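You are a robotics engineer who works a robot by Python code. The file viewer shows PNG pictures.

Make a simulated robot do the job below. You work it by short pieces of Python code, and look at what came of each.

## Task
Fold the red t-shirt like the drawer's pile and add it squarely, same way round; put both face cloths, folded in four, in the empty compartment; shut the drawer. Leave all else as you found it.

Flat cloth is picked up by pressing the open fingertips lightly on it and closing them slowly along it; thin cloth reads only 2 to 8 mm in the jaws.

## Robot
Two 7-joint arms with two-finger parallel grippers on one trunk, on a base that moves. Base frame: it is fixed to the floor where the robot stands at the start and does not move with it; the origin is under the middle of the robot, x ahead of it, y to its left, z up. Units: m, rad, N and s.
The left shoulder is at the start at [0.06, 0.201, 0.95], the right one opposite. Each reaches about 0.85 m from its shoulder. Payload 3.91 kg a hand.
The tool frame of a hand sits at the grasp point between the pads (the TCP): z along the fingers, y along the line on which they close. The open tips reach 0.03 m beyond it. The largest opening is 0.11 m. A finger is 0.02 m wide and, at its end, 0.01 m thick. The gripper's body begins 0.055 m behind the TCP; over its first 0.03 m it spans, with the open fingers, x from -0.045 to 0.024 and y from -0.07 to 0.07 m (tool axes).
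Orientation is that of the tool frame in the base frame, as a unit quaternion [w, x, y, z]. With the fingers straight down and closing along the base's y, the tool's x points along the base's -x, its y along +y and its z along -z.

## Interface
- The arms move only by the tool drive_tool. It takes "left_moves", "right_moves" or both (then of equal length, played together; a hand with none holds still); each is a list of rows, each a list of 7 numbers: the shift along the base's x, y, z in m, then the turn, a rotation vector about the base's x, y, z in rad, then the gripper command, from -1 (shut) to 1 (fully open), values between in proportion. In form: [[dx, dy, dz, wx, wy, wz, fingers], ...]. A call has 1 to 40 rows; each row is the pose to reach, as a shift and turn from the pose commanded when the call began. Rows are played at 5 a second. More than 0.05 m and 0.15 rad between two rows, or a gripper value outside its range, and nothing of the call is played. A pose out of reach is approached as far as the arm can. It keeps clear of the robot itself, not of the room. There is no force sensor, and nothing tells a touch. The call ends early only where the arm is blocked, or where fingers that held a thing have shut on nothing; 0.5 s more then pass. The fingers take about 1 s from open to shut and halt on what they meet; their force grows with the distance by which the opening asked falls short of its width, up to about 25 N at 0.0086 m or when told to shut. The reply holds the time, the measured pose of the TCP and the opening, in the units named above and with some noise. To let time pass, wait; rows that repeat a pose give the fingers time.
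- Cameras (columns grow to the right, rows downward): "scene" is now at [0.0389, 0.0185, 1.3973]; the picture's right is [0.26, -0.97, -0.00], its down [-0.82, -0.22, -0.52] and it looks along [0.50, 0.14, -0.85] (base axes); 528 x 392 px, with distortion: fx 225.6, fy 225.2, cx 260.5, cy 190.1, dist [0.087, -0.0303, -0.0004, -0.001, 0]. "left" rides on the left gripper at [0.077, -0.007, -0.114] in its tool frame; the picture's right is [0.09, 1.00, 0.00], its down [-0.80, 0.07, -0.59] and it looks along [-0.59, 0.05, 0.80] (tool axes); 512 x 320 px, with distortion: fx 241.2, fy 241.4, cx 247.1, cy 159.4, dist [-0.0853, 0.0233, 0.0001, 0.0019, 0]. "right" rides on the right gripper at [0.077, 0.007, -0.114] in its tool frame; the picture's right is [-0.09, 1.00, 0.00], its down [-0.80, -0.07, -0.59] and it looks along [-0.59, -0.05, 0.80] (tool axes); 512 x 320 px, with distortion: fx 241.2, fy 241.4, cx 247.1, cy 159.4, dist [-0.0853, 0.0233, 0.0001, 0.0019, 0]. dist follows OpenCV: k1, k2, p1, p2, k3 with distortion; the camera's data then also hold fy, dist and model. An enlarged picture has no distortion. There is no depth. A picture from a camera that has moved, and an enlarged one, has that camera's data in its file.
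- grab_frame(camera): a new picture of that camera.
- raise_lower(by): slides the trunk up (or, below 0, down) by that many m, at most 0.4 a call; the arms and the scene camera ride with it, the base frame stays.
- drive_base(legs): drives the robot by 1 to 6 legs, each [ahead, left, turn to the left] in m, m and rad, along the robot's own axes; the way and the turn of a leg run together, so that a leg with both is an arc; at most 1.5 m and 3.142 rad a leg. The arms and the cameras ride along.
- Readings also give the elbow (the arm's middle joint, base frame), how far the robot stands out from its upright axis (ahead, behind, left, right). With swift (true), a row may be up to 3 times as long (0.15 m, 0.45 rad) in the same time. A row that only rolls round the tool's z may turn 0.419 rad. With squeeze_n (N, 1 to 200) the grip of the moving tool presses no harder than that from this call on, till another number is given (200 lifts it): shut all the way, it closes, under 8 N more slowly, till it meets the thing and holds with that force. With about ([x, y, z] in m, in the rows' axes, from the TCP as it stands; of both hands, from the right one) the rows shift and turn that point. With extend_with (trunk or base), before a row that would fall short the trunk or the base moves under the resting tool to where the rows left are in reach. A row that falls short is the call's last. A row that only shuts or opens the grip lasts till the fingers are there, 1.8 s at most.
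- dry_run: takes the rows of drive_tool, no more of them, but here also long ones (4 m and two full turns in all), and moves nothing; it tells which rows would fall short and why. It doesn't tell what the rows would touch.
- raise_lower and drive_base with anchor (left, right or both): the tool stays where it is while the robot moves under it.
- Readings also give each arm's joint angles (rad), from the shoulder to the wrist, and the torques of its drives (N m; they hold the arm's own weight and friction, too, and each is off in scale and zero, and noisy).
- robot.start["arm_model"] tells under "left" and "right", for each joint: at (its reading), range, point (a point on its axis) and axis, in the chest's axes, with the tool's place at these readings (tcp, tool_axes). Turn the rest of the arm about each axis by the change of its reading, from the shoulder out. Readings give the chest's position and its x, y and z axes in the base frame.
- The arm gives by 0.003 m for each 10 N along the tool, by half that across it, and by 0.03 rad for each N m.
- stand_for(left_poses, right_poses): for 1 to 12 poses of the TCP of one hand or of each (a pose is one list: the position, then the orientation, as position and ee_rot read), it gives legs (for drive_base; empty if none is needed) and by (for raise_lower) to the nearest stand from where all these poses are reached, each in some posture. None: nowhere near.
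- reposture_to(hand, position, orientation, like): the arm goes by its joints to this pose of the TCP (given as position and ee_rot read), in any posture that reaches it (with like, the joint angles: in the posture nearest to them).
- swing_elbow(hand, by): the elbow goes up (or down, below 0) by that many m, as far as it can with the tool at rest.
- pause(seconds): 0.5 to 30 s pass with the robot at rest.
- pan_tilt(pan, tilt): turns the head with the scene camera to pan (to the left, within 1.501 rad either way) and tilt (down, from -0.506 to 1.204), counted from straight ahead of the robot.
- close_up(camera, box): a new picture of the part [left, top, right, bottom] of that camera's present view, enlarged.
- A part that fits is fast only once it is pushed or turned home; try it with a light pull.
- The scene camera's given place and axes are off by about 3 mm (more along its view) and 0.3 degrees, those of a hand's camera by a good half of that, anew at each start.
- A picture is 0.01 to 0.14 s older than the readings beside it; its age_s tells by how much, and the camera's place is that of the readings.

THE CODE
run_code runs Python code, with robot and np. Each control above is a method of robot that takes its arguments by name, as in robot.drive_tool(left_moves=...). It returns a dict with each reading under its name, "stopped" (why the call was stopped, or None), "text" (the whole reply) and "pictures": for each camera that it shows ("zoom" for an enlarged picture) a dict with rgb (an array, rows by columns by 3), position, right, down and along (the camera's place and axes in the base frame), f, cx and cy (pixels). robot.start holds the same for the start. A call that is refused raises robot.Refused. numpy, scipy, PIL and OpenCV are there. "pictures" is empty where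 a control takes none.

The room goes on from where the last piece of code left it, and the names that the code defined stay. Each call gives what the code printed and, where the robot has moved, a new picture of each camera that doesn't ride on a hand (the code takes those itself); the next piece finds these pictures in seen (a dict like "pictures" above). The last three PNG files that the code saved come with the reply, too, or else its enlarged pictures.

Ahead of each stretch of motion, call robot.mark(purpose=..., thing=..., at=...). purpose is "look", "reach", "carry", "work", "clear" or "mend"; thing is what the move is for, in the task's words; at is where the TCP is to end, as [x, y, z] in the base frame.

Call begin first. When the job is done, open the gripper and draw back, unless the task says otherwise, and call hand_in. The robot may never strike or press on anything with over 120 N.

Request:
begin()

```text
The code runs in /workdir/runs/start0.
time: 0.0
left_position: [0.5421, 0.3175, 0.8322]
left_ee_rot: [0.0, 0.0, 1.0, 0.0]
left_grip_width: 0.11
left_joint angles: [0.082, 0.668, -0.124, 1.379, -0.309, 1.052, -0.03]
left_joint torques: [-5.73, -11.38, 1.62, -3.32, -0.14, 0.02, -0.26]
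left_elbow: [0.269, 0.309, 1.193]
right_position: [0.4261, -0.1284, 0.8889]
right_ee_rot: [0.0, -0.001, 1.0, 0.0]
right_grip_width: 0.11
right_joint angles: [-0.38, 0.428, -0.084, 1.824, -0.353, 1.025, 0.504]
right_joint torques: [-3.19, -9.88, 2.05, -4.66, -0.01, 0.01, 0.0]
right_elbow: [0.19, -0.258, 1.256]
trunk travel left (down, up): [-0.394, 0.196]
robot x, y, heading: [-0.0003, -0.0019, -0.0]
stands out: [0.59, 0.29, 0.39, 0.32]
chest position: [0.002, 0.0004, 0.9495]
chest axes: [[1.0, 0.0, -0.0021], [0.0, 1.0, -0.0004], [0.0021, 0.0004, 1.0]]
head pan, tilt: [0.265, 1.021]
at 0 s; pictures: scene
```

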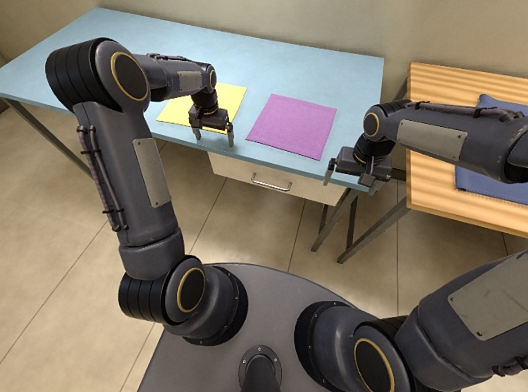

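```python
import json
print({k:(v if k not in('pictures','text','arm_model') else '...') for k,v in robot.start.items()})
print(robot.start['arm_model'])
from PIL import Image
def save(p,name,scale=1):
    im=Image.fromarray(p['rgb'].astype(np.uint8))
    if scale!=1: im=im.resize((int(im.width*scale),int(im.height*scale)),Image.LANCZOS)
    im.save(name)
for c in ['scene','left','right']:
    r=robot.grab_frame(camera=c)
    p=r['pictures'][c]
    print(c,{k:v for k,v in p.items() if k!='rgb'})
    save(p,c+'.png',2)
```

```text
{'stopped': None, 'text': '...', 'time': 0.0, 'left_position': [0.5421, 0.3175, 0.8322], 'left_ee_rot': [0.0, 0.0, 1.0, 0.0], 'left_grip_width': 0.11, 'left_joint angles': [0.082, 0.668, -0.124, 1.379, -0.309, 1.052, -0.03], 'left_joint torques': [-5.73, -11.38, 1.62, -3.32, -0.14, 0.02, -0.26], 'left_elbow': [0.269, 0.309, 1.193], 'right_position': [0.4261, -0.1284, 0.8889], 'right_ee_rot': [0.0, -0.001, 1.0, 0.0], 'right_grip_width': 0.11, 'right_joint angles': [-0.38, 0.428, -0.084, 1.824, -0.353, 1.025, 0.504], 'right_joint torques': [-3.19, -9.88, 2.05, -4.66, -0.01, 0.01, 0.0], 'right_elbow': [0.19, -0.258, 1.256], 'trunk travel left (down, up)': [-0.394, 0.196], 'robot x, y, heading': [-0.0003, -0.0019, -0.0], 'stands out': [0.59, 0.29, 0.39, 0.32], 'chest position': [0.002, 0.0004, 0.9495], 'chest axes': [[1.0, 0.0, -0.0021], [0.0, 1.0, -0.0004], [0.0021, 0.0004, 1.0]], 'head pan, tilt': [0.265, 1.021], 'pictures': '...', 'arm_model': '...'}
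{'left': {'at': [0.08273, 0.66898, -0.12462, 1.37951, -0.3098, 1.05243, -0.02985], 'range': [[-2.25147, 2.25147], [-1.46608, 2.05949], [-2.56563, 2.56563], [0.03491, 2.6529], [-2.86234, 2.86234], [-2.00713, 2.00713], [-3.00197, 3.00197]], 'point': [[0.0583, 0.1459, -0.1508], [0.058, 0.201, 0.0004], [0.1205, 0.2332, 0.0735], [0.2664, 0.3081, 0.244], [0.3533, 0.3108, 0.1949], [0.5379, 0.3165, 0.0905], [0.5381, 0.3166, 0.0205]], 'axis': [[-0.002, 0.3425, 0.9395], [-0.0819, 0.9363, -0.3415], [-0.6165, -0.3169, -0.7208], [-0.1786, 0.9479, -0.264], [-0.8701, -0.0268, 0.4922], [-0.03, 0.9995, 0.0015], [-0.0038, -0.0016, 1.0]], 'slides': [False, False, False, False, False, False, False], 'tcp': [0.5386, 0.3168, -0.1145], 'tool_axes': [[-1.0, -0.0003, -0.0038], [-0.0003, 1.0, 0.0016], [0.0038, 0.0016, -1.0]]}, 'right': {'at': [-0.37978, 0.42778, -0.0836, 1.82404, -0.35256, 1.02486, 0.50388], 'range': [[-2.25147, 2.25147], [-1.46608, 2.05949], [-2.56563, 2.56563], [0.03491, 2.6529], [-2.86234, 2.86234], [-2.00713, 2.00713], [-3.00197, 3.00197]], 'point': [[0.0583, -0.1465, -0.1509], [0.058, -0.2018, 0.0003], [0.0969, -0.2188, 0.0924], [0.1876, -0.2586, 0.3072], [0.2624, -0.2172, 0.2558], [0.4215, -0.1292, 0.1464], [0.4218, -0.1292, 0.0764]], 'axis': [[0.002, 0.3433, -0.9392], [-0.3713, 0.8723, 0.318], [0.3834, -0.1679, 0.9082], [-0.2995, 0.9076, 0.2942], [0.7498, 0.4146, -0.5157], [-0.4848, 0.8747, -0.0017], [0.0044, 0.0005, -1.0]], 'slides': [False, False, False, False, False, False, False], 'tcp': [0.4224, -0.1291, -0.0586], 'tool_axes': [[-1.0, -0.0022, -0.0044], [-0.0022, 1.0, 0.0005], [0.0044, 0.0005, -1.0]]}}
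scene {'position': array([0.0389, 0.0185, 1.3973]), 'right': array([ 2.614e-01, -9.652e-01, -2.000e-04]), 'down': array([-0.8238, -0.223 , -0.5212]), 'along': array([ 0.5031,  0.1364, -0.8534]), 'f': 225.6, 'cx': 260.5, 'cy': 190.1, 'fy': 225.2, 'dist': array([ 0.087 , -0.0303, -0.0004, -0.001 ,  0.    ]), 'model': 'radial', 'age_s': 0.093}
left {'position': array([0.4659, 0.3104, 0.9472]), 'right': array([-0.0887,  0.9961,  0.0014]), 'down': array([0.8008, 0.0705, 0.5947]), 'along': array([ 0.5923,  0.0539, -0.8039]), 'f': 241.2, 'cx': 247.1, 'cy': 159.4, 'fy': 241.4, 'dist': array([-0.0853,  0.0233,  0.0001,  0.0019,  0.    ]), 'model': 'radial', 'age_s': 0.121}
right {'position': array([ 0.3484, -0.1225,  1.004 ]), 'right': array([8.540e-02, 9.963e-01, 6.000e-04]), 'down': array([ 0.8009, -0.069 ,  0.5949]), 'along': array([ 0.5928, -0.0503, -0.8038]), 'f': 241.2, 'cx': 247.1, 'cy': 159.4, 'fy': 241.4, 'dist': array([-0.0853,  0.0233,  0.0001,  0.0019,  0.    ]), 'model': 'radial', 'age_s': 0.11}
at 0 s; pictures: scene.png, left.png, right.png
```

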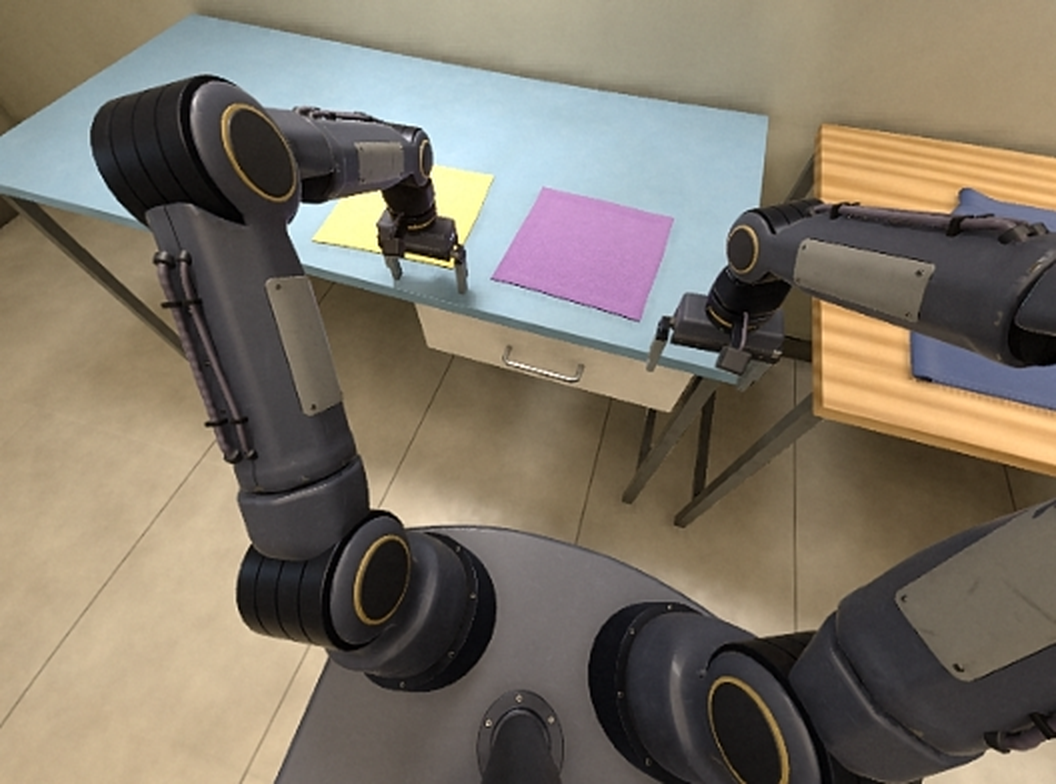

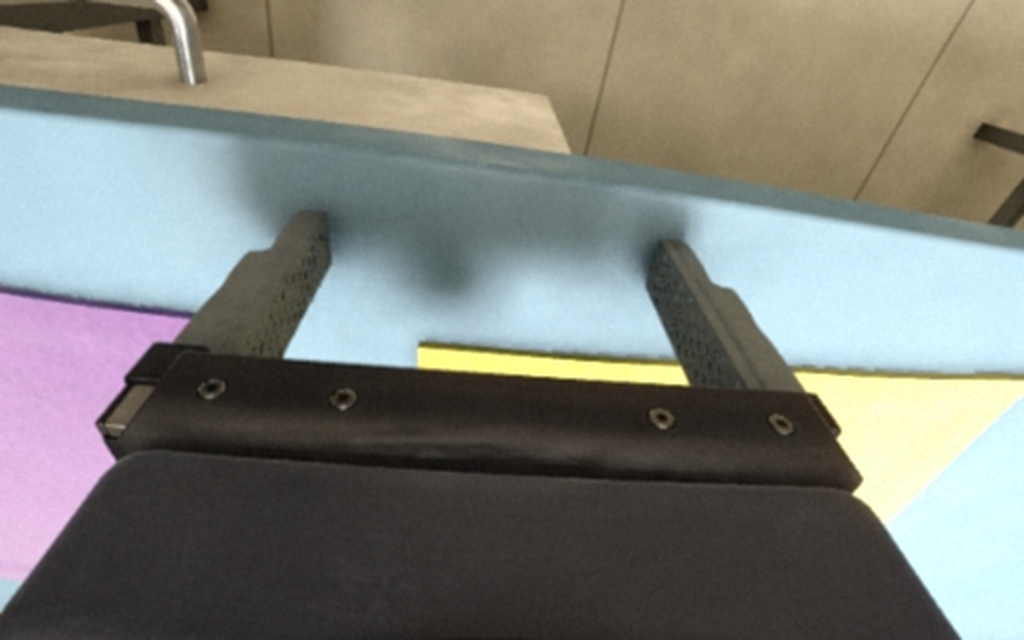

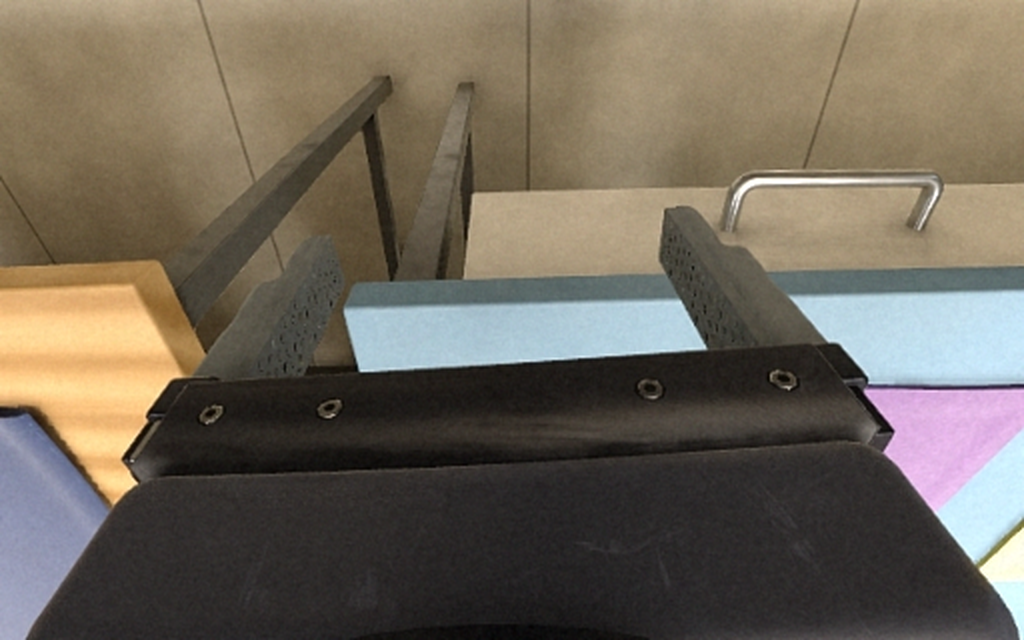

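```python
robot.mark(purpose="look",thing="red t-shirt",at=[0.4261,-0.1284,0.8889])
r=robot.pan_tilt(pan=-0.75,tilt=0.8)
print(r['text'])
p=robot.grab_frame(camera='scene')['pictures']['scene']
S0=robot.start['pictures']['scene']; S1=p
save(p,'scene.png',2)
```

```text
time: 1.7
left_position: [0.5421, 0.3175, 0.8323]
left_ee_rot: [-0.001, 0.0, 1.0, 0.0]
left_grip_width: 0.11
left_joint angles: [0.084, 0.668, -0.124, 1.379, -0.309, 1.054, -0.03]
left_joint torques: [-5.97, -11.37, 1.53, -3.67, -0.09, -0.01, -0.3]
left_elbow: [0.269, 0.309, 1.193]
right_position: [0.4262, -0.1284, 0.8887]
right_ee_rot: [0.0, -0.001, 1.0, 0.0]
right_grip_width: 0.11
right_joint angles: [-0.38, 0.429, -0.084, 1.824, -0.353, 1.026, 0.504]
right_joint torques: [-3.27, -9.93, 1.95, -4.75, -0.03, 0.02, 0.0]
right_elbow: [0.19, -0.258, 1.256]
trunk travel left (down, up): [-0.394, 0.196]
robot x, y, heading: [-0.0003, -0.0019, -0.0]
stands out: [0.59, 0.29, 0.39, 0.32]
chest position: [0.002, 0.0004, 0.9495]
chest axes: [[1.0, 0.0, -0.0021], [0.0, 1.0, -0.0004], [0.0021, 0.0004, 1.0]]
head pan, tilt: [-0.749, 0.801]
at 2 s; pictures: scene, scene.png
```

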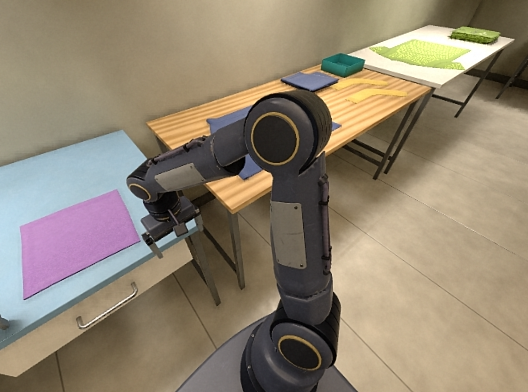

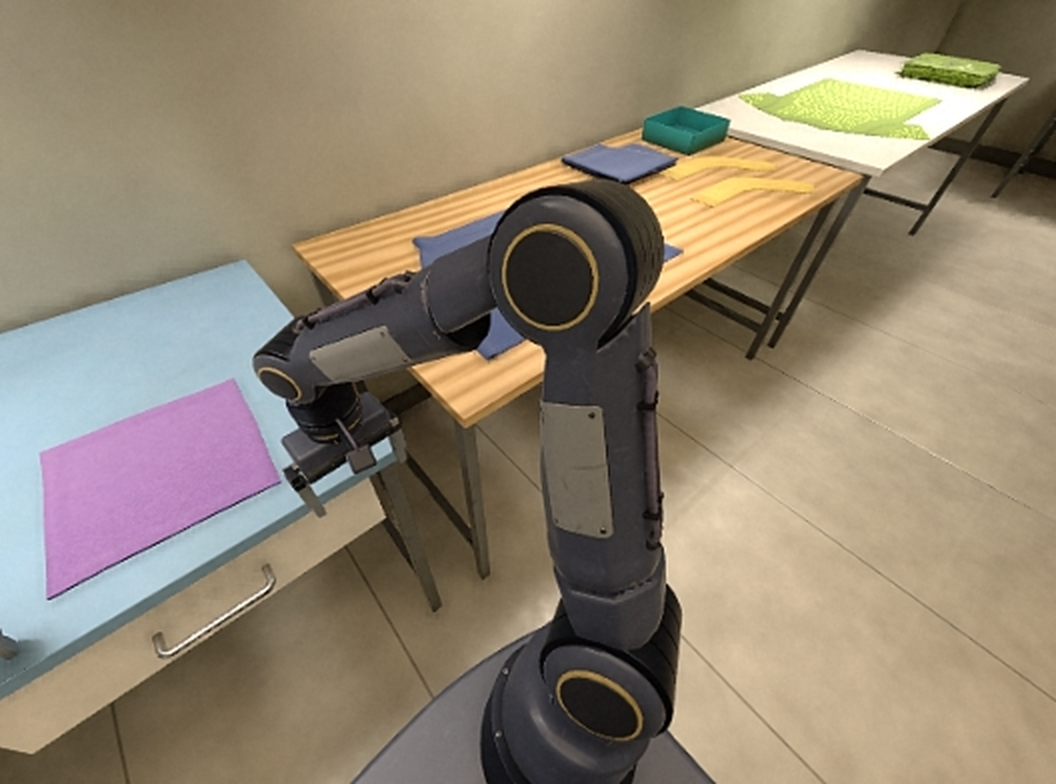

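```python
robot.mark(purpose="look",thing="red t-shirt",at=[0.5421,0.3175,0.8322])
r=robot.pan_tilt(pan=1.2,tilt=0.65)
p=robot.grab_frame(camera='scene')['pictures']['scene']
S2=p
save(p,'scene.png',2)
```

```text
at 4 s; pictures: scene, scene.png
```

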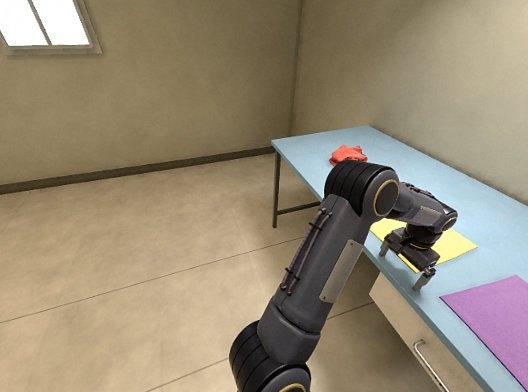

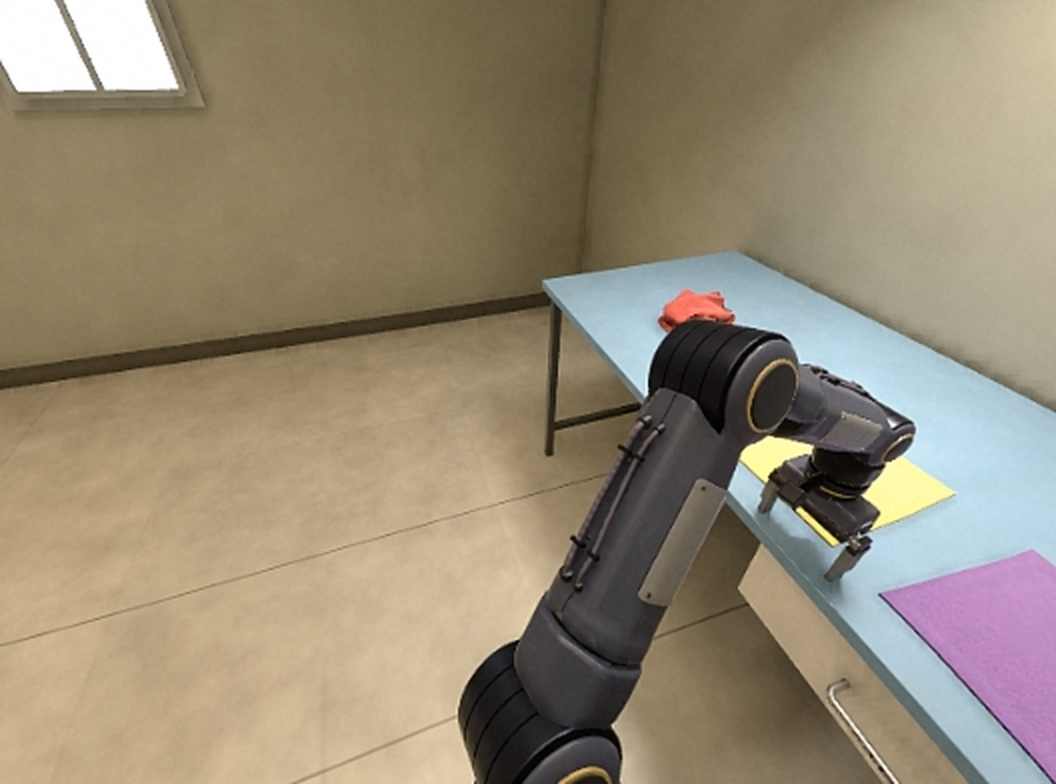

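```python
import cv2
def ray(p,u,v):
    if 'dist' in p and p.get('dist') is not None:
        K=np.array([[p['f'],0,p['cx']],[0,p.get('fy',p['f']),p['cy']],[0,0,1]])
        x,y=cv2.undistortPointsIter(np.array([[[u,v]]],float),K,np.array(p['dist'],float),None,None,(3,100,1e-9))[0,0]
    else:
        x=(u-p['cx'])/p['f']; y=(v-p['cy'])/p.get('fy',p['f'])
    d=np.array(p['along'])+x*np.array(p['right'])+y*np.array(p['down'])
    return np.array(p['position']),d/np.linalg.norm(d)
def onz(p,u,v,z):
    o,d=ray(p,u,v); return o+d*(z-o[2])/d[2]
def onx(p,u,v,x):
    o,d=ray(p,u,v); return o+d*(x-o[0])/d[0]
def proj(p,P):
    P=np.atleast_2d(np.array(P,float))-np.array(p['position'])
    c=np.stack([P@np.array(p['right']),P@np.array(p['down']),P@np.array(p['along'])],1)
    x=c[:,0]/c[:,2]; y=c[:,1]/c[:,2]
    if p.get('dist') is not None:
        k1,k2,p1,p2,k3=p['dist']; r2=x*x+y*y; f=1+k1*r2+k2*r2**2+k3*r2**3
        x,y=x*f+2*p1*x*y+p2*(r2+2*x*x), y*f+p1*(r2+2*y*y)+2*p2*x*y
    return np.stack([p['f']*x+p['cx'],p.get('fy',p['f'])*y+p['cy']],1)
def tri(obs):
    A=np.zeros((3,3));b=np.zeros(3)
    R=[ray(*o) for o in obs]
    for o,d in R:
        M=np.eye(3)-np.outer(d,d);A+=M;b+=M@o
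    X=np.linalg.solve(A,b)
    return X,[round(float(np.linalg.norm(np.cross(X-o,d))),4) for o,d in R]
np.set_printoptions(precision=4,suppress=True)
L0=robot.grab_frame(camera='left')['pictures']['left'];R0=robot.grab_frame(camera='right')['pictures']['right']
z=robot.close_up(camera='scene',box=[310,125,390,185])['pictures']['zoom']
print(z['rgb'].shape,{k:v for k,v in z.items() if k!='rgb'})
save(z,'z.png')
# table corner near right
print(tri([(S0,738/2,376/2),(R0,345/2,308/2)]))
# handle left foot
print(tri([(S0,507/2,347/2),(R0,917/2,227/2),(L0,193/2,80/2)]))
print(tri([(S0,581/2,366/2),(R0,728/2,228/2)]))
# yellow corner
print(tri([(S2,835/2,545/2),(L0,419/2,345/2)]))
```

```text
(393, 528, 3) {'position': array([0.0044, 0.0815, 1.4265]), 'right': array([ 0.932 , -0.3624, -0.0018]), 'down': array([-0.2206, -0.5633, -0.7963]), 'along': array([ 0.2876,  0.7425, -0.6049]), 'f': 1488.0, 'cx': -315.3, 'cy': 425.4, 'age_s': 0.093}
(array([ 0.4484, -0.1877,  0.8519]), [0.002, 0.002])
(array([0.5162, 0.1713, 0.6999]), [0.004, 0.002, 0.0027])
(array([0.511 , 0.0311, 0.6949]), [0.0008, 0.0008])
(array([0.5872, 0.2921, 0.8054]), [0.0015, 0.0015])
at 4 s; pictures: z.png
```

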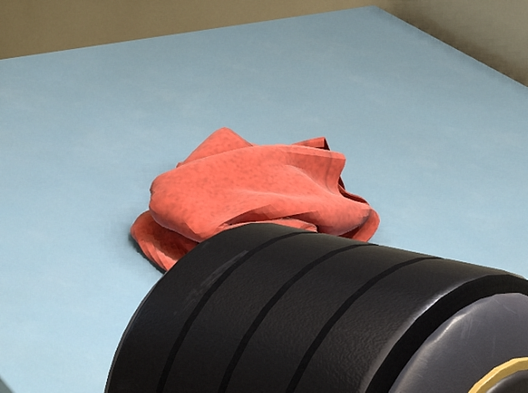

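```python
def zoom(cam,box,name=None,scale=1):
    z=robot.close_up(camera=cam,box=[int(b) for b in box])['pictures']['zoom']
    if name: save(z,name,scale)
    return z
Za=zoom('scene',[360,210,528,335],'a.png',2)
Zb=zoom('right',[330,60,512,174],'b.png',2)
Zc=zoom('right',[330,186,512,300],'c.png',2)
```

```text
at 4 s; pictures: a.png, b.png, c.png
```

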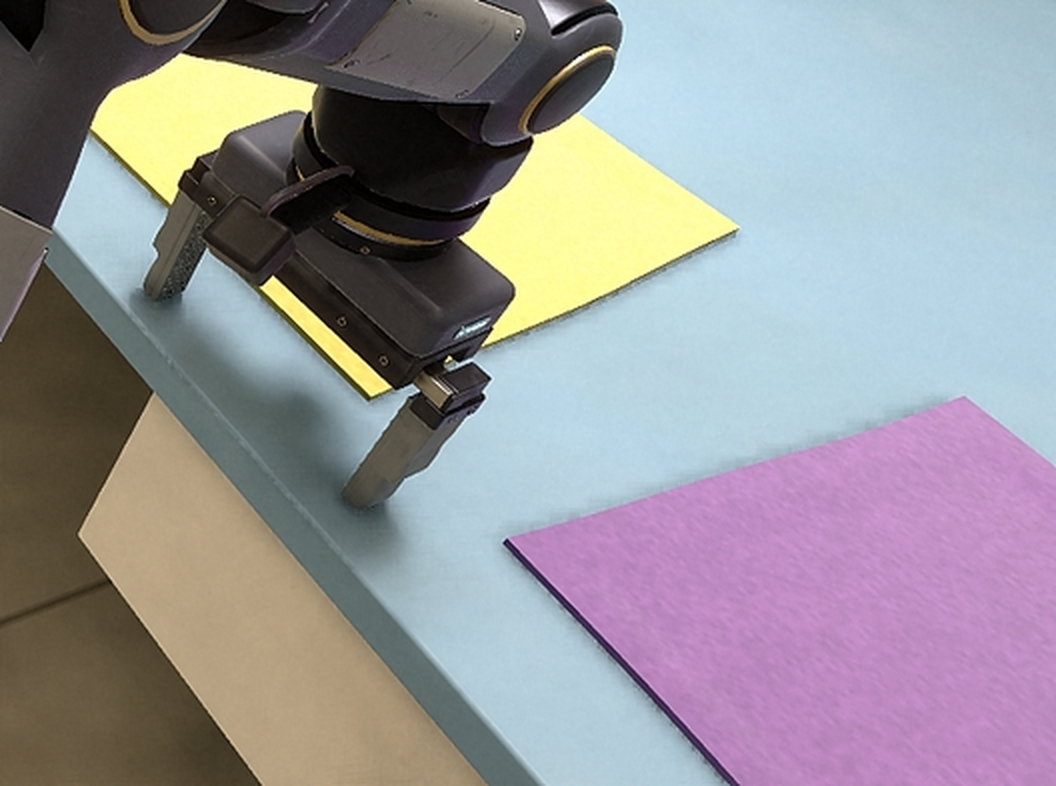

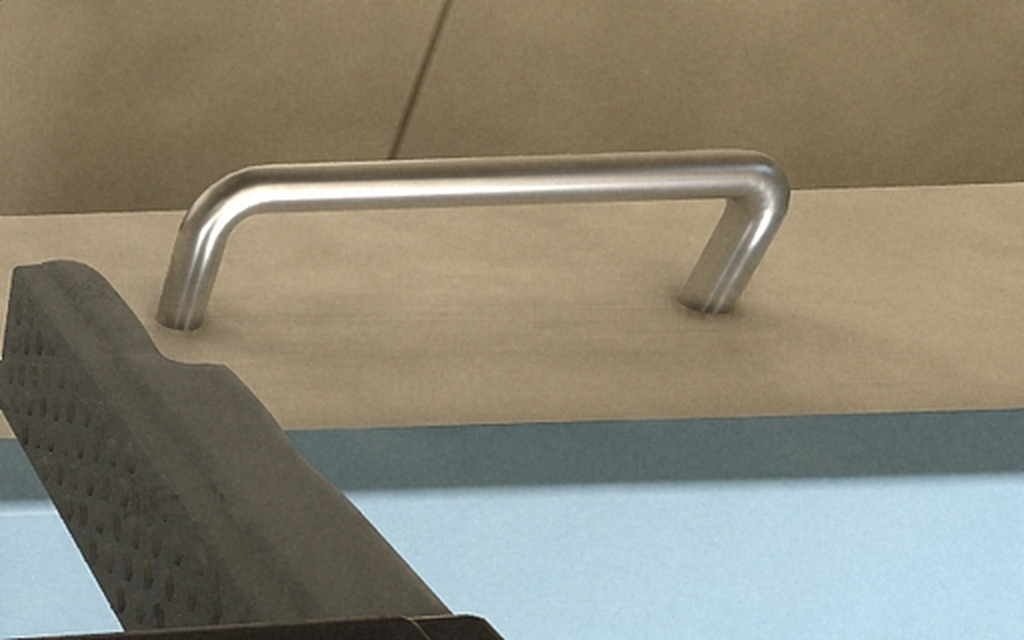

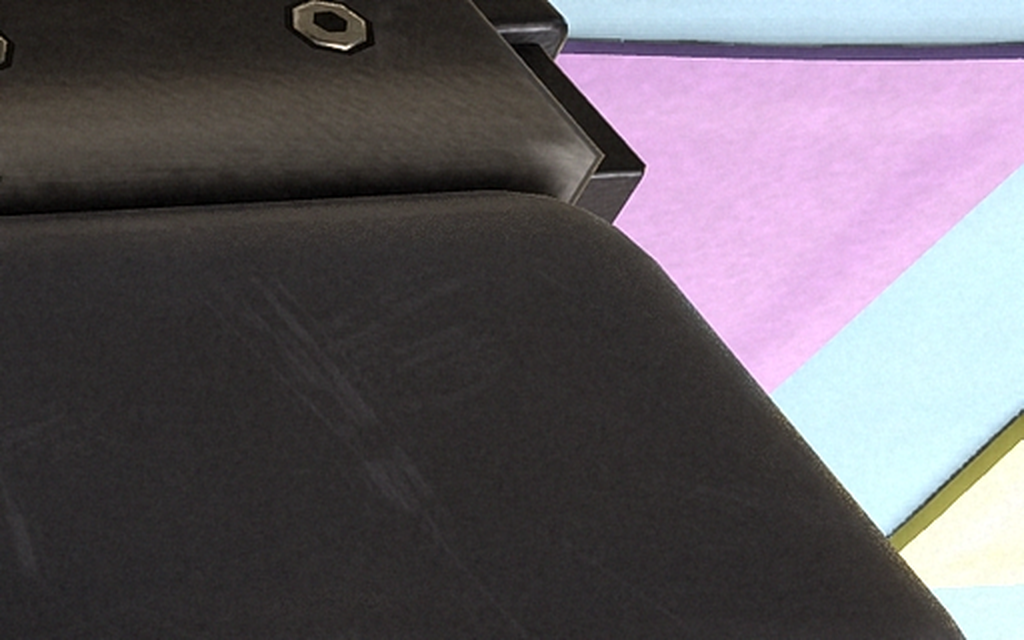

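```python
Zd=zoom('left',[20,0,148,80],'a.png',2)
# table height from purple's left edge: right cam vs scene cam
for z in [0.77,0.78,0.79,0.80,0.81]:
    a=onz(Za,510/2,538/2,z);b=onz(Za,965/2,397/2,z)
    c=onz(Zc,775/2,391/2,z);d=onz(Zc,1022/2,168/2,z)
    f=lambda c:np.cross((b-a)/np.linalg.norm(b-a),c-a)[2]
    print(z,a,b,c,d,round(f(c),4),round(f(d),4))
    print('   yellow',onz(Za,372/2,397/2,z),onz(L0,419/2,348/2,z))
    print('   edge',onz(Zb,500/2,487/2,z),onz(Za,540/2,778/2,z),onz(S0,738/2,376/2,z),onz(R0,345/2,308/2,z),onz(L0,0,107/2,z),onz(L0,1020/2,247/2,z))
```

```text
0.77 [0.6148 0.226  0.77  ] [0.8962 0.1953 0.77  ] [0.7814 0.258  0.77  ] [0.6648 0.2714 0.77  ] 0.0499 0.0505
   yellow [0.6184 0.3037 0.77  ] [0.6169 0.2879 0.77  ]
   edge [0.5202 0.0746 0.77  ] [0.5319 0.1491 0.77  ] [ 0.5077 -0.2167  0.77  ] [ 0.505  -0.2255  0.77  ] [0.5162 0.1326 0.77  ] [0.537  0.5486 0.77  ]
0.78 [0.6055 0.2238 0.78  ] [0.8827 0.1936 0.78  ] [0.7629 0.2418 0.78  ] [0.6512 0.2545 0.78  ] 0.0349 0.0355
   yellow [0.609  0.3004 0.78  ] [0.6084 0.2892 0.78  ]
   edge [0.5128 0.0662 0.78  ] [0.5239 0.1481 0.78  ] [ 0.5002 -0.2129  0.78  ] [ 0.4983 -0.2211  0.78  ] [0.5134 0.1427 0.78  ] [0.533  0.5352 0.78  ]
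0.79 [0.5962 0.2216 0.79  ] [0.8691 0.1919 0.79  ] [0.7444 0.2255 0.79  ] [0.6377 0.2377 0.79  ] 0.0199 0.0205
   yellow [0.5997 0.297  0.79  ] [0.5999 0.2904 0.79  ]
   edge [0.5055 0.0577 0.79  ] [0.5158 0.147  0.79  ] [ 0.4927 -0.2092  0.79  ] [ 0.4916 -0.2167  0.79  ] [0.5106 0.1527 0.79  ] [0.529  0.5218 0.79  ]
0.8 [0.5869 0.2194 0.8   ] [0.8555 0.1901 0.8   ] [0.7259 0.2092 0.8   ] [0.6242 0.2209 0.8   ] 0.005 0.0055
   yellow [0.5903 0.2936 0.8   ] [0.5914 0.2917 0.8   ]
   edge [0.4981 0.0493 0.8   ] [0.5078 0.146  0.8   ] [ 0.4852 -0.2054  0.8   ] [ 0.4849 -0.2122  0.8   ] [0.5077 0.1627 0.8   ] [0.525  0.5084 0.8   ]
0.81 [0.5776 0.2172 0.81  ] [0.8419 0.1884 0.81  ] [0.7074 0.193  0.81  ] [0.6107 0.204  0.81  ] -0.01 -0.0095
   yellow [0.5809 0.2902 0.81  ] [0.5829 0.293  0.81  ]
   edge [0.4908 0.0409 0.81  ] [0.4998 0.145  0.81  ] [ 0.4778 -0.2017  0.81  ] [ 0.4782 -0.2078  0.81  ] [0.5049 0.1727 0.81  ] [0.521  0.4949 0.81  ]
at 4 s; pictures: a.png
```

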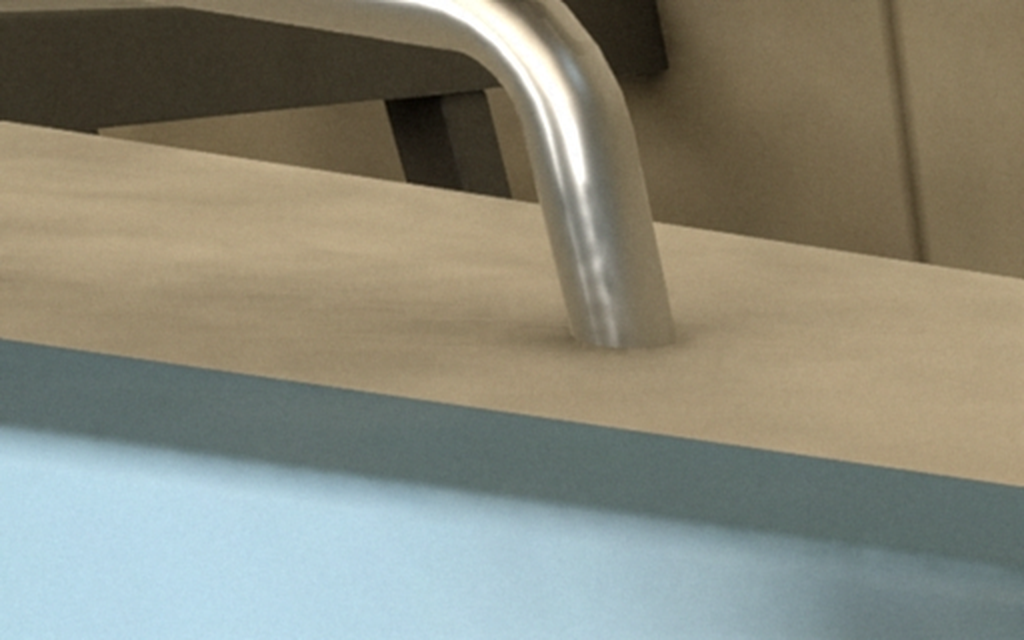

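```python
print(tri([(Zd,622/2,338/2),(Zb,708/2,303/2)]))
print(tri([(Zd,555/2,20/2),(Zb,770/2,172/2)]))
print(tri([(Zb,180/2,320/2),(S1,268/2,567/2),(S0,581/2,366/2)]))
# drawer front bottom corners
print(tri([(Za,79/2,534/2),(L0,549/2,96/2)]))
print(tri([(S0,669/2,412/2),(R0,472/2,192/2)]))
for nm,p,uv in [('far right',S0,(767,116)),('far left',S0,(196,15)),('far left',S2,(737,251)),('near left',S2,(542,282)),('shirt',S2,(697,318)),('P1',S0,(493,279)),('P2',S0,(640,320)),('P3',S0,(674,218)),('P4',S0,(544,187)),('Y1',S0,(312,240)),('Y3',S0,(494,174)),('wood',S0,(814,415))]:
    print(nm,onz(p,uv[0]/2,uv[1]/2,0.80))
```

```text
(array([0.5172, 0.1684, 0.6994]), [0.0014, 0.0014])
(array([0.4825, 0.1695, 0.6972]), [0.0015, 0.0015])
(array([0.512 , 0.0313, 0.6939]), [0.0004, 0.0002, 0.0006])
(array([0.5283, 0.3512, 0.618 ]), [0.0004, 0.0004])
(array([ 0.4993, -0.1517,  0.6223]), [0.0024, 0.0024])
far right [ 1.2176 -0.2422  0.8   ]
far left [1.2942 1.2821 0.8   ]
far left [1.2921 1.2785 0.8   ]
near left [0.5535 1.3109 0.8   ]
shirt [0.8572 0.9381 0.8   ]
P1 [0.5829 0.2178 0.8   ]
P2 [ 0.5575 -0.0477  0.8   ]
P3 [ 0.8256 -0.0764  0.8   ]
P4 [0.8543 0.1902 0.8   ]
Y1 [0.5848 0.5689 0.8   ]
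Y3 [0.8675 0.3016 0.8   ]
wood [ 0.4445 -0.3093  0.8   ]
at 4 s; pictures: none, as the robot has not moved
```

```python
from scipy.spatial.transform import Rotation as Rot, Slerp
def q2R(q): return Rot.from_quat([q[1],q[2],q[3],q[0]])
def R2q(R):
    x,y,z,w=R.as_quat(); return [float(w),float(x),float(y),float(z)]
DOWN=Rot.from_matrix(np.array([[-1,0,0],[0,1,0],[0,0,-1]],float))
TH=-0.05
def Rz(a): return Rot.from_rotvec([0,0,a])
def tool(yaw=0.,lean=0.,ldir=0.):
    """fingers down, closing along y turned by yaw; tips then leaned by 'lean' toward the horizontal direction ldir (world angles)"""
    ax=np.array([np.sin(ldir),-np.cos(ldir),0.])
    return Rot.from_rotvec(ax*lean)*Rz(yaw)*DOWN
ST={}
CMD={}
def upd(r,reset=('left','right')):
    global LAST
    LAST=r
    for h in('left','right'):
        if h+'_position' in r:
            ST[h]=(np.array(r[h+'_position'],float),q2R(r[h+'_ee_rot']),r[h+'_grip_width'])
            if h in reset: CMD[h]=[ST[h][0].copy(),ST[h][1],CMD[h][2] if h in CMD else 1.0]
    return r
upd(robot.grab_frame(camera='scene'))
print(LAST.keys())
def G(w): return float(np.clip(w/0.055-1,-1,1))
def show(r=None):
    r=r or LAST
    print('t',r.get('time'),'stopped',r.get('stopped'),'base',r.get('robot x, y, heading'),'chest z',r['chest position'][2] if 'chest position' in r else None)
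    for h in('left','right'):
        print(' ',h,r[h+'_position'],'z-axis',q2R(r[h+'_ee_rot']).as_matrix()[:,2].round(2),'w',r[h+'_grip_width'],'q',r[h+'_joint angles'],'elb',r[h+'_elbow'])
print(tool(0,0.5,0).as_matrix())
H=np.array([0.479,0.101,0.697]); n=np.array([np.cos(TH),np.sin(TH),0]); t=np.array([-np.sin(TH),np.cos(TH),0])
for yaw in (np.pi/2,-np.pi/2):
    Rh=tool(TH+yaw,np.radians(55),TH)
    P=[list(H-n*d)+R2q(Rh) for d in (0.0,0.15,0.3,0.4)]
    r=robot.stand_for(right_poses=[[float(x) for x in p] for p in P]); print(r['text'])
    r=robot.stand_for(left_poses=[[float(x) for x in p] for p in P]); print(r['text'])
print(onz(S0,480/2,527/2,0.8),onz(S0,330/2,650/2,0.8),onz(S0,280/2,780/2,0.8),onz(S0,518/2,740/2,0.8))
```

```text
dict_keys(['stopped', 'text', 'taken', 'pictures'])
[[-0.8776  0.      0.4794]
 [ 0.      1.      0.    ]
 [-0.4794  0.     -0.8776]]
legs: [[0.0, 0.0, 0.262]]
by: -0.3
legs: [[-0.075, -0.15, 0.0]]
by: 0.1
legs: [[0.0, 0.0, 0.262]]
by: -0.3
legs: [[-0.075, -0.15, 0.0]]
by: 0.1
[0.1637 0.1069 0.8   ] [-0.0024  0.2261  0.8   ] [-0.1098  0.2202  0.8   ] [-0.0236  0.0045  0.8   ]
at 4 s; pictures: scene
```

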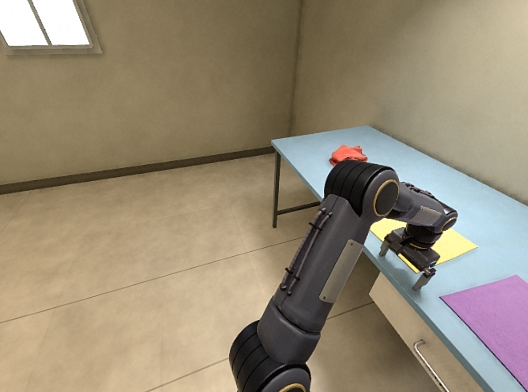

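```python
upd(robot.start)
AM=robot.start['arm_model']
def rodr(a,th):
    K=np.array([[0,-a[2],a[1]],[a[2],0,-a[0]],[-a[1],a[0],0]]);return np.eye(3)+np.sin(th)*K+(1-np.cos(th))*K@K
AMn={h:dict(at=np.array(AM[h]['at']),pt=np.array(AM[h]['point']),ax=np.array(AM[h]['axis'])/np.linalg.norm(AM[h]['axis'],axis=1)[:,None],rng=np.array(AM[h]['range']),tcp=np.array(AM[h]['tcp']),R=Rot.from_matrix(np.array(AM[h]['tool_axes']).T).as_matrix()) for h in('left','right')}
def fk(h,q):
    m=AMn[h];R=np.eye(3);T=np.zeros(3);pts=[];axs=[]
    for i in range(7):
        pts.append(R@m['pt'][i]+T);axs.append(R@m['ax'][i])
        Ri=rodr(m['ax'][i],q[i]-m['at'][i]);Ti=m['pt'][i]-Ri@m['pt'][i]
        T=R@Ti+T;R=R@Ri
    return R@m['tcp']+T,R@m['R'],np.array(pts),np.array(axs)
def ik(h,p,R,q0,it=80):
    m=AMn[h];q=np.array(q0,float)
    for k in range(it):
        P,Rc,pts,axs=fk(h,q)
        e=np.r_[p-P,0.3*Rot.from_matrix(R@Rc.T).as_rotvec()]
        if np.linalg.norm(e)<2e-4:break
        J=np.r_[np.cross(axs,P-pts).T,0.3*axs.T]
        mid=m['rng'].mean(1);half=(m['rng'][:,1]-m['rng'][:,0])/2
        u=(q-mid)/half; W=np.diag(np.clip(1-np.abs(u)**6,0.02,1))
        dq=W@J.T@np.linalg.solve(J@W@J.T+1e-4*np.eye(6),e)
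        dq*=min(1,0.3/np.abs(dq).max())
        q=np.clip(q+dq,m['rng'][:,0]+0.02,m['rng'][:,1]-0.02)
    return q,np.linalg.norm(e)
def chain(h,poses,base,cz,q0=None,verbose=True):
    q=np.array(q0 if q0 is not None else LAST[h+'_joint angles']);Rb=Rz(base[2]).as_matrix();c=np.array([base[0],base[1],cz])
    out=[]
    for p,R in poses:
        q,e=ik(h,Rb.T@(np.array(p)-c),Rb.T@R.as_matrix(),q)
        el=Rb@fk(h,q)[2][3]+c
        out.append((q,e,el))
        if verbose: print(h,np.round(p,3),'err %.4f'%e,q.round(2),'elb',el.round(2))
    return out
for cz in (0.95,1.05):
  for yaw in (np.pi/2,-np.pi/2):
    print(cz,yaw)
    Rh=tool(TH+yaw,np.radians(55),TH)
    chain('right',[(H-n*d,Rh) for d in (0.0,0.15,0.3,0.4)],[-0.22,0.22,TH],cz)
```

```text
0.95 1.5707963267948966
right [0.479 0.101 0.697] err 0.0000 [-0.27  1.29 -0.21  1.33 -2.54  0.44  1.02] elb [0.14 0.05 1.07]
right [0.329 0.108 0.697] err 0.0002 [-0.26  1.14 -0.08  1.92 -2.69  0.89  1.18] elb [0.12 0.03 1.11]
right [0.179 0.116 0.697] err 0.0002 [-0.34  1.22  0.01  2.35 -2.65  1.37  1.37] elb [0.13 0.06 1.1 ]
right [0.079 0.121 0.697] err 0.0000 [-0.43  1.48  0.15  2.53 -2.48  1.78  1.58] elb [0.14 0.12 1.03]
0.95 -1.5707963267948966
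right [0.479 0.101 0.697] err 0.0001 [-0.43  1.34 -0.48  1.33  0.44 -0.35  1.42] elb [0.13 0.1  1.07]
right [0.329 0.108 0.697] err 0.0001 [-0.52  1.2  -0.38  1.92  0.39 -0.78  1.51] elb [0.1  0.11 1.12]
right [0.179 0.116 0.697] err 0.0002 [-0.64  1.26 -0.25  2.35  0.51 -1.22  1.66] elb [0.09 0.15 1.12]
right [0.079 0.121 0.697] err 0.0000 [-0.76  1.46 -0.04  2.53  0.75 -1.55  1.85] elb [0.08 0.21 1.06]
1.05 1.5707963267948966
right [0.479 0.101 0.697] err 0.0001 [-0.68  2.04 -1.36  1.15 -0.3  -0.37  0.09] elb [0.07 0.23 0.97]
right [0.329 0.108 0.697] err 0.0002 [-1.05  2.04 -1.07  1.73  0.1  -0.64 -0.26] elb [-0.01  0.31  1.  ]
right [0.179 0.116 0.697] err 0.0002 [-1.38  2.04 -0.69  2.12  0.47 -0.83 -0.4 ] elb [-0.1   0.34  1.01]
right [0.079 0.121 0.697] err 0.0000 [-1.66  2.03 -0.34  2.27  0.8  -0.88 -0.44] elb [-0.18  0.35  1.01]
1.05 -1.5707963267948966
right [0.479 0.101 0.697] err 0.0000 [-0.26  1.56 -0.33  1.15  0.46 -0.46  1.29] elb [0.16 0.08 1.08]
right [0.329 0.108 0.697] err 0.0002 [-0.31  1.45 -0.24  1.74  0.36 -0.94  1.43] elb [0.15 0.08 1.12]
right [0.179 0.116 0.697] err 0.0001 [-0.38  1.57 -0.15  2.12  0.42 -1.41  1.57] elb [0.15 0.12 1.1 ]
right [0.079 0.121 0.697] err 0.0000 [-0.43  1.79 -0.02  2.27  0.55 -1.76  1.69] elb [0.13 0.16 1.03]
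at 4 s; pictures: none, as the robot has not moved
```

```python
def build(keys,step=0.045,astep=0.14):
    """keys: list of dict(left=(p,R,g),right=(p,R,g),n=min rows,step=..); entries may be None to keep"""
    cur={h:list(CMD[h]) for h in CMD}; T={'left':[],'right':[]}; used=set()
    for k in keys:
        tg={}
        for h in('left','right'):
            v=k.get(h)
            if v is None: tg[h]=cur[h]
            else:
                used.add(h); v=list(v)+[None]*(3-len(v))
                tg[h]=[cur[h][0] if v[0] is None else np.array(v[0],float),cur[h][1] if v[1] is None else v[1],cur[h][2] if v[2] is None else v[2]]
        N=k.get('n',1)
        for h in tg:
            N=max(N,int(np.ceil(np.linalg.norm(tg[h][0]-cur[h][0])/k.get('step',step)-1e-6)),int(np.ceil((tg[h][1]*cur[h][1].inv()).magnitude()/k.get('astep',astep)-1e-6)))
        for i in range(1,N+1):
            s=i/N
            for h in tg:
                rv=(tg[h][1]*cur[h][1].inv()).as_rotvec()
                T[h].append([cur[h][0]+s*(tg[h][0]-cur[h][0]),Rot.from_rotvec(rv*s)*cur[h][1],cur[h][2]+s*(tg[h][2]-cur[h][2])])
        cur=tg
    return {h:T[h] for h in used}
def rows_of(tr,ref):
    out=[];prev=np.zeros(3)
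    for p,R,g in tr:
        rv=(R*ref[1].inv()).as_rotvec(); a=np.linalg.norm(rv)
        if a>1e-6:
            alt=rv*(1-2*np.pi/a)
            if np.linalg.norm(alt-prev)<np.linalg.norm(rv-prev): rv=alt
        prev=rv
        out.append([float(x) for x in np.r_[p-ref[0],rv,np.clip(g,-1,1)]])
    return out
def play(T,dry=False,quiet=False,**kw):
    N=len(next(iter(T.values())))
    if dry:
        idx=list(range(N)) if N<=40 else sorted(set(np.linspace(0,N-1,40).round().astype(int)))
        r=robot.dry_run(**{h+'_moves':rows_of([T[h][i] for i in idx],CMD[h]) for h in T}); print('DRY',N,'rows:',r['text']); return r
    i=0
    while i<N:
        j=min(N,i+40)
        r=robot.drive_tool(**{h+'_moves':rows_of(T[h][i:j],CMD[h]) for h in T},**kw)
        upd(r,reset=())
        for h in T: CMD[h]=list(T[h][j-1])
        err=max(np.linalg.norm(ST[h][0]-CMD[h][0]) for h in T)
        if r['stopped'] or err>0.02:
            print('!! stopped/short',r['stopped'],'err',err); print(r['text'][:600])
            for h in T: CMD[h][0]=ST[h][0].copy();CMD[h][1]=ST[h][1]
            show(r); r['bad']=True; return r
        i=j
    if not quiet: show(r)
    return r
def go(keys,dry=False,quiet=False,step=0.045,astep=0.14,**kw): return play(build(keys,step,astep),dry,quiet,**kw)
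def mark(p,th,at): robot.mark(purpose=p,thing=th,at=[round(float(x),3) for x in at])
def base(): return np.array(LAST['robot x, y, heading'],float)
def b2w(p,b=None):
    b=base() if b is None else b
    return Rz(b[2]).apply(p)+np.array([b[0],b[1],0])
def leg_to(x,y,th,b=None):
    b=base() if b is None else b
    d=Rz(-b[2]).apply([x-b[0],y-b[1],0])[:2]; w=th-b[2]
    if abs(w)>1e-4:
        A=np.array([[np.sin(w),-(1-np.cos(w))],[1-np.cos(w),np.sin(w)]])/w; d=np.linalg.solve(A,d)
    return [float(d[0]),float(d[1]),float(w)]
def drive(*pts,**kw):
    b=base();legs=[]
    for p in pts: legs.append(leg_to(*p,b=b)); b=np.array(p)
    r=robot.drive_base(legs=legs,**kw); upd(r); show(r); return r
def pic(cam,name=None,scale=2):
    p=robot.grab_frame(camera=cam)['pictures'][cam]
    if name: save(p,name,scale)
    return p
mark('reach','drawer',H)
go([dict(left=([0.53,0.325,0.875],)),dict(left=([0.36,0.45,0.95],DOWN))])
drive((-0.28,0.22,TH))
r=robot.pan_tilt(pan=-0.1,tilt=0.85);upd(r)
print(r['stands out'])
```

```text
t 6.4 stopped None base [-0.0003, -0.0019, -0.0] chest z 0.9495
  left [0.359, 0.4496, 0.9511] z-axis [-0.  0. -1.] w 0.11 q [0.293, 0.096, -0.222, 1.66, -0.302, 1.227, -0.433] elb [0.091, 0.326, 1.262]
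  right [0.4261, -0.1281, 0.8888] z-axis [ 0. -0. -1.] w 0.11 q [-0.379, 0.431, -0.084, 1.822, -0.353, 1.026, 0.503] elb [0.191, -0.258, 1.256]
t 8.8 stopped None base [-0.2771, 0.231, -0.054] chest z 0.9494
  left [0.1044, 0.6559, 0.9509] z-axis [-0.  0. -1.] w 0.11 q [0.293, 0.098, -0.22, 1.658, -0.302, 1.227, -0.431] elb [-0.17, 0.547, 1.262]
  right [0.1412, 0.0756, 0.8882] z-axis [-0.  0. -1.] w 0.11 q [-0.377, 0.431, -0.084, 1.82, -0.353, 1.026, 0.503] elb [-0.101, -0.041, 1.256]
[0.48, 0.29, 0.52, 0.32]
at 11 s; pictures: scene
```

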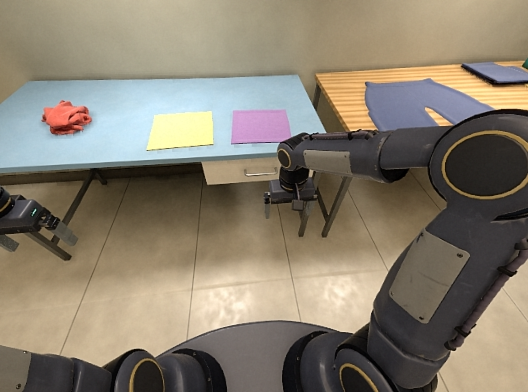

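```python
S3=pic('scene')
Zs=zoom('scene',[25,85,110,148],'a.png',2)
Zh=zoom('scene',[195,140,285,207])
print(proj(S3,H))
Rh=tool(TH-np.pi/2,np.radians(50),TH); zh=Rh.as_matrix()[:,2]
pre=H-zh*0.075
K=[dict(right=(pre,Rh,G(0.034)))]
go(K+[dict(right=(H-zh*0.014,)),dict(right=(H-zh*0.014-n*0.36,))],dry=True)
mark('reach','drawer handle',H-zh*0.014)
go(K)
R1=pic('right','b.png')
print(proj(R1,[H,H+t*0.05,H-t*0.05])*2)
```

```text
[[261.9292 174.4877]]
DRY 23 rows: every row is in reach
t 14.3 stopped None base [-0.2773, 0.231, -0.054] chest z 0.9495
  left [0.1035, 0.6567, 0.9509] z-axis [-0.  0. -1.] w 0.11 q [0.293, 0.094, -0.222, 1.662, -0.302, 1.227, -0.431] elb [-0.171, 0.547, 1.263]
  right [0.4211, 0.1029, 0.745] z-axis [ 0.76 -0.04 -0.64] w 0.0343 q [-0.524, 1.236, -0.599, 1.365, 0.377, -0.134, 1.532] elb [0.053, 0.12, 1.109]
[[495.1522 191.2321]
 [483.9494  59.4354]
 [503.7319 292.0939]]
at 14 s; pictures: scene, a.png, b.png
```

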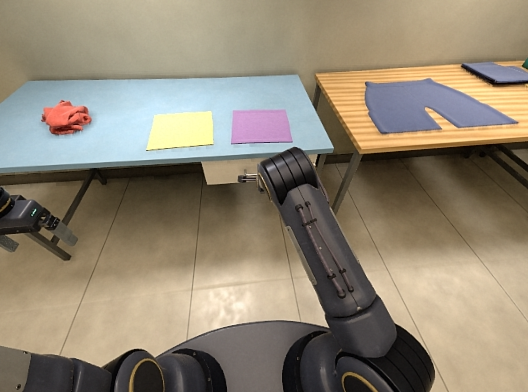

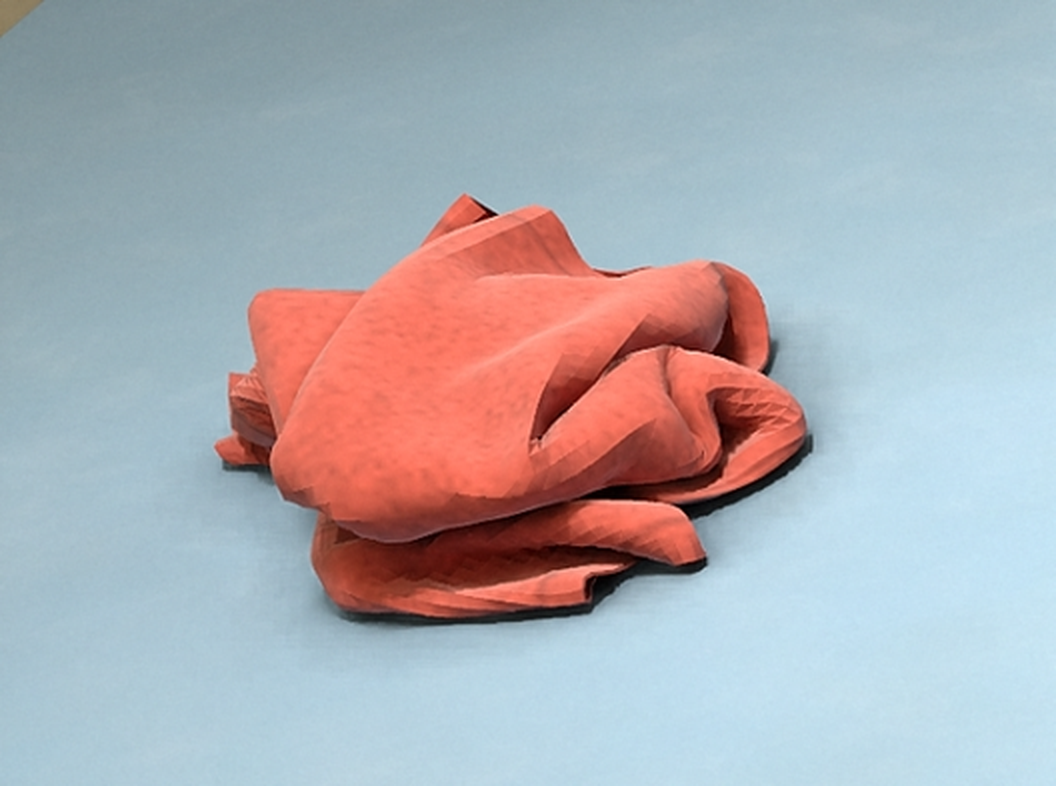

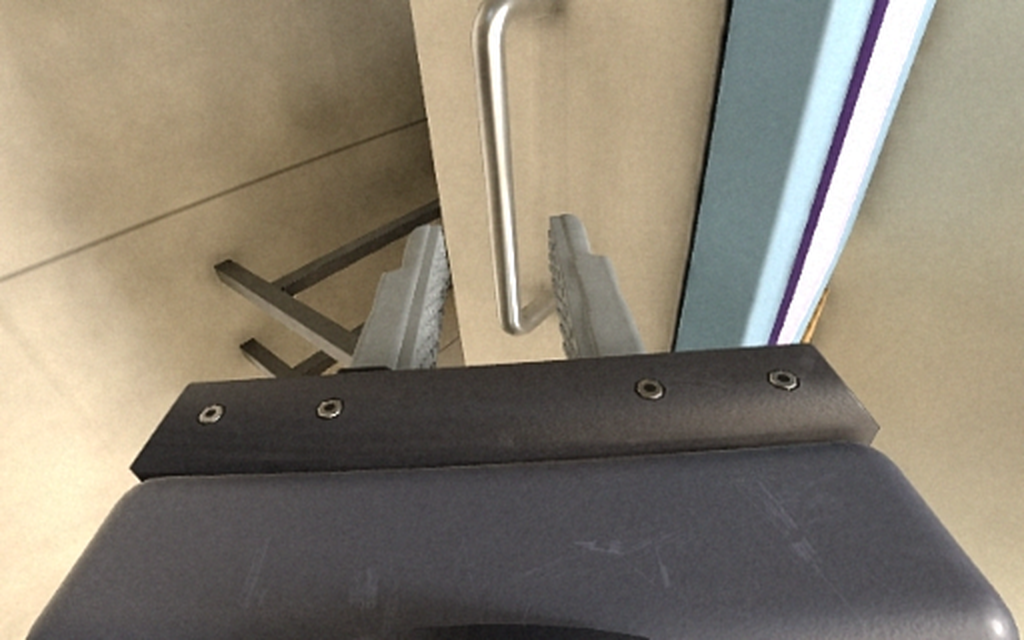

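```python
a,_=tri([(R1,495/2,14/2),(Zd,555/2,20/2),(Zb,770/2,172/2)]);print(a,_)
b,_=tri([(R1,514/2,325/2),(Zb,222/2,200/2)]);print(b,_)
H=np.array([0.4805,0.101,0.699])
print(proj(R1,[H,H+t*0.05,H-t*0.05])*2)
g=H-zh*0.013
mark('reach','drawer handle',g)
go([dict(right=(g,),n=3)],quiet=True)
go([dict(right=(None,None,-1))])
R2=pic('right','b.png')
mark('work','drawer',g-n*0.35)
go([dict(right=(g-n*0.01,)),dict(right=(g-n*0.03,)),dict(right=(g-n*0.24,),step=0.03)])
R3=pic('right','c.png')
```

```text
[0.4827 0.1675 0.6999] [0.0036, 0.0029, 0.0027]
[0.476  0.0321 0.7004] [0.0009, 0.0009]
[[501.1672 190.7082]
 [490.879   58.6181]
 [509.0035 291.7592]]
t 16.7 stopped None base [-0.2773, 0.231, -0.054] chest z 0.9495
  left [0.1035, 0.6567, 0.9509] z-axis [-0.  0. -1.] w 0.11 q [0.293, 0.094, -0.222, 1.662, -0.302, 1.225, -0.431] elb [-0.171, 0.547, 1.263]
  right [0.4688, 0.1005, 0.7075] z-axis [ 0.76 -0.03 -0.64] w 0.0118 q [-0.428, 1.401, -0.616, 1.086, 0.41, -0.038, 1.532] elb [0.079, 0.117, 1.05]
t 18.9 stopped None base [-0.2773, 0.231, -0.054] chest z 0.9494
  left [0.1033, 0.6568, 0.9507] z-axis [-0.  0. -1.] w 0.11 q [0.293, 0.094, -0.222, 1.662, -0.302, 1.225, -0.431] elb [-0.172, 0.547, 1.263]
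  right [0.2327, 0.1125, 0.7078] z-axis [ 0.77 -0.03 -0.64] w 0.0118 q [-0.668, 1.147, -0.496, 2.058, 0.337, -0.705, 1.672] elb [0.019, 0.141, 1.146]
at 19 s; pictures: scene, b.png, c.png
```

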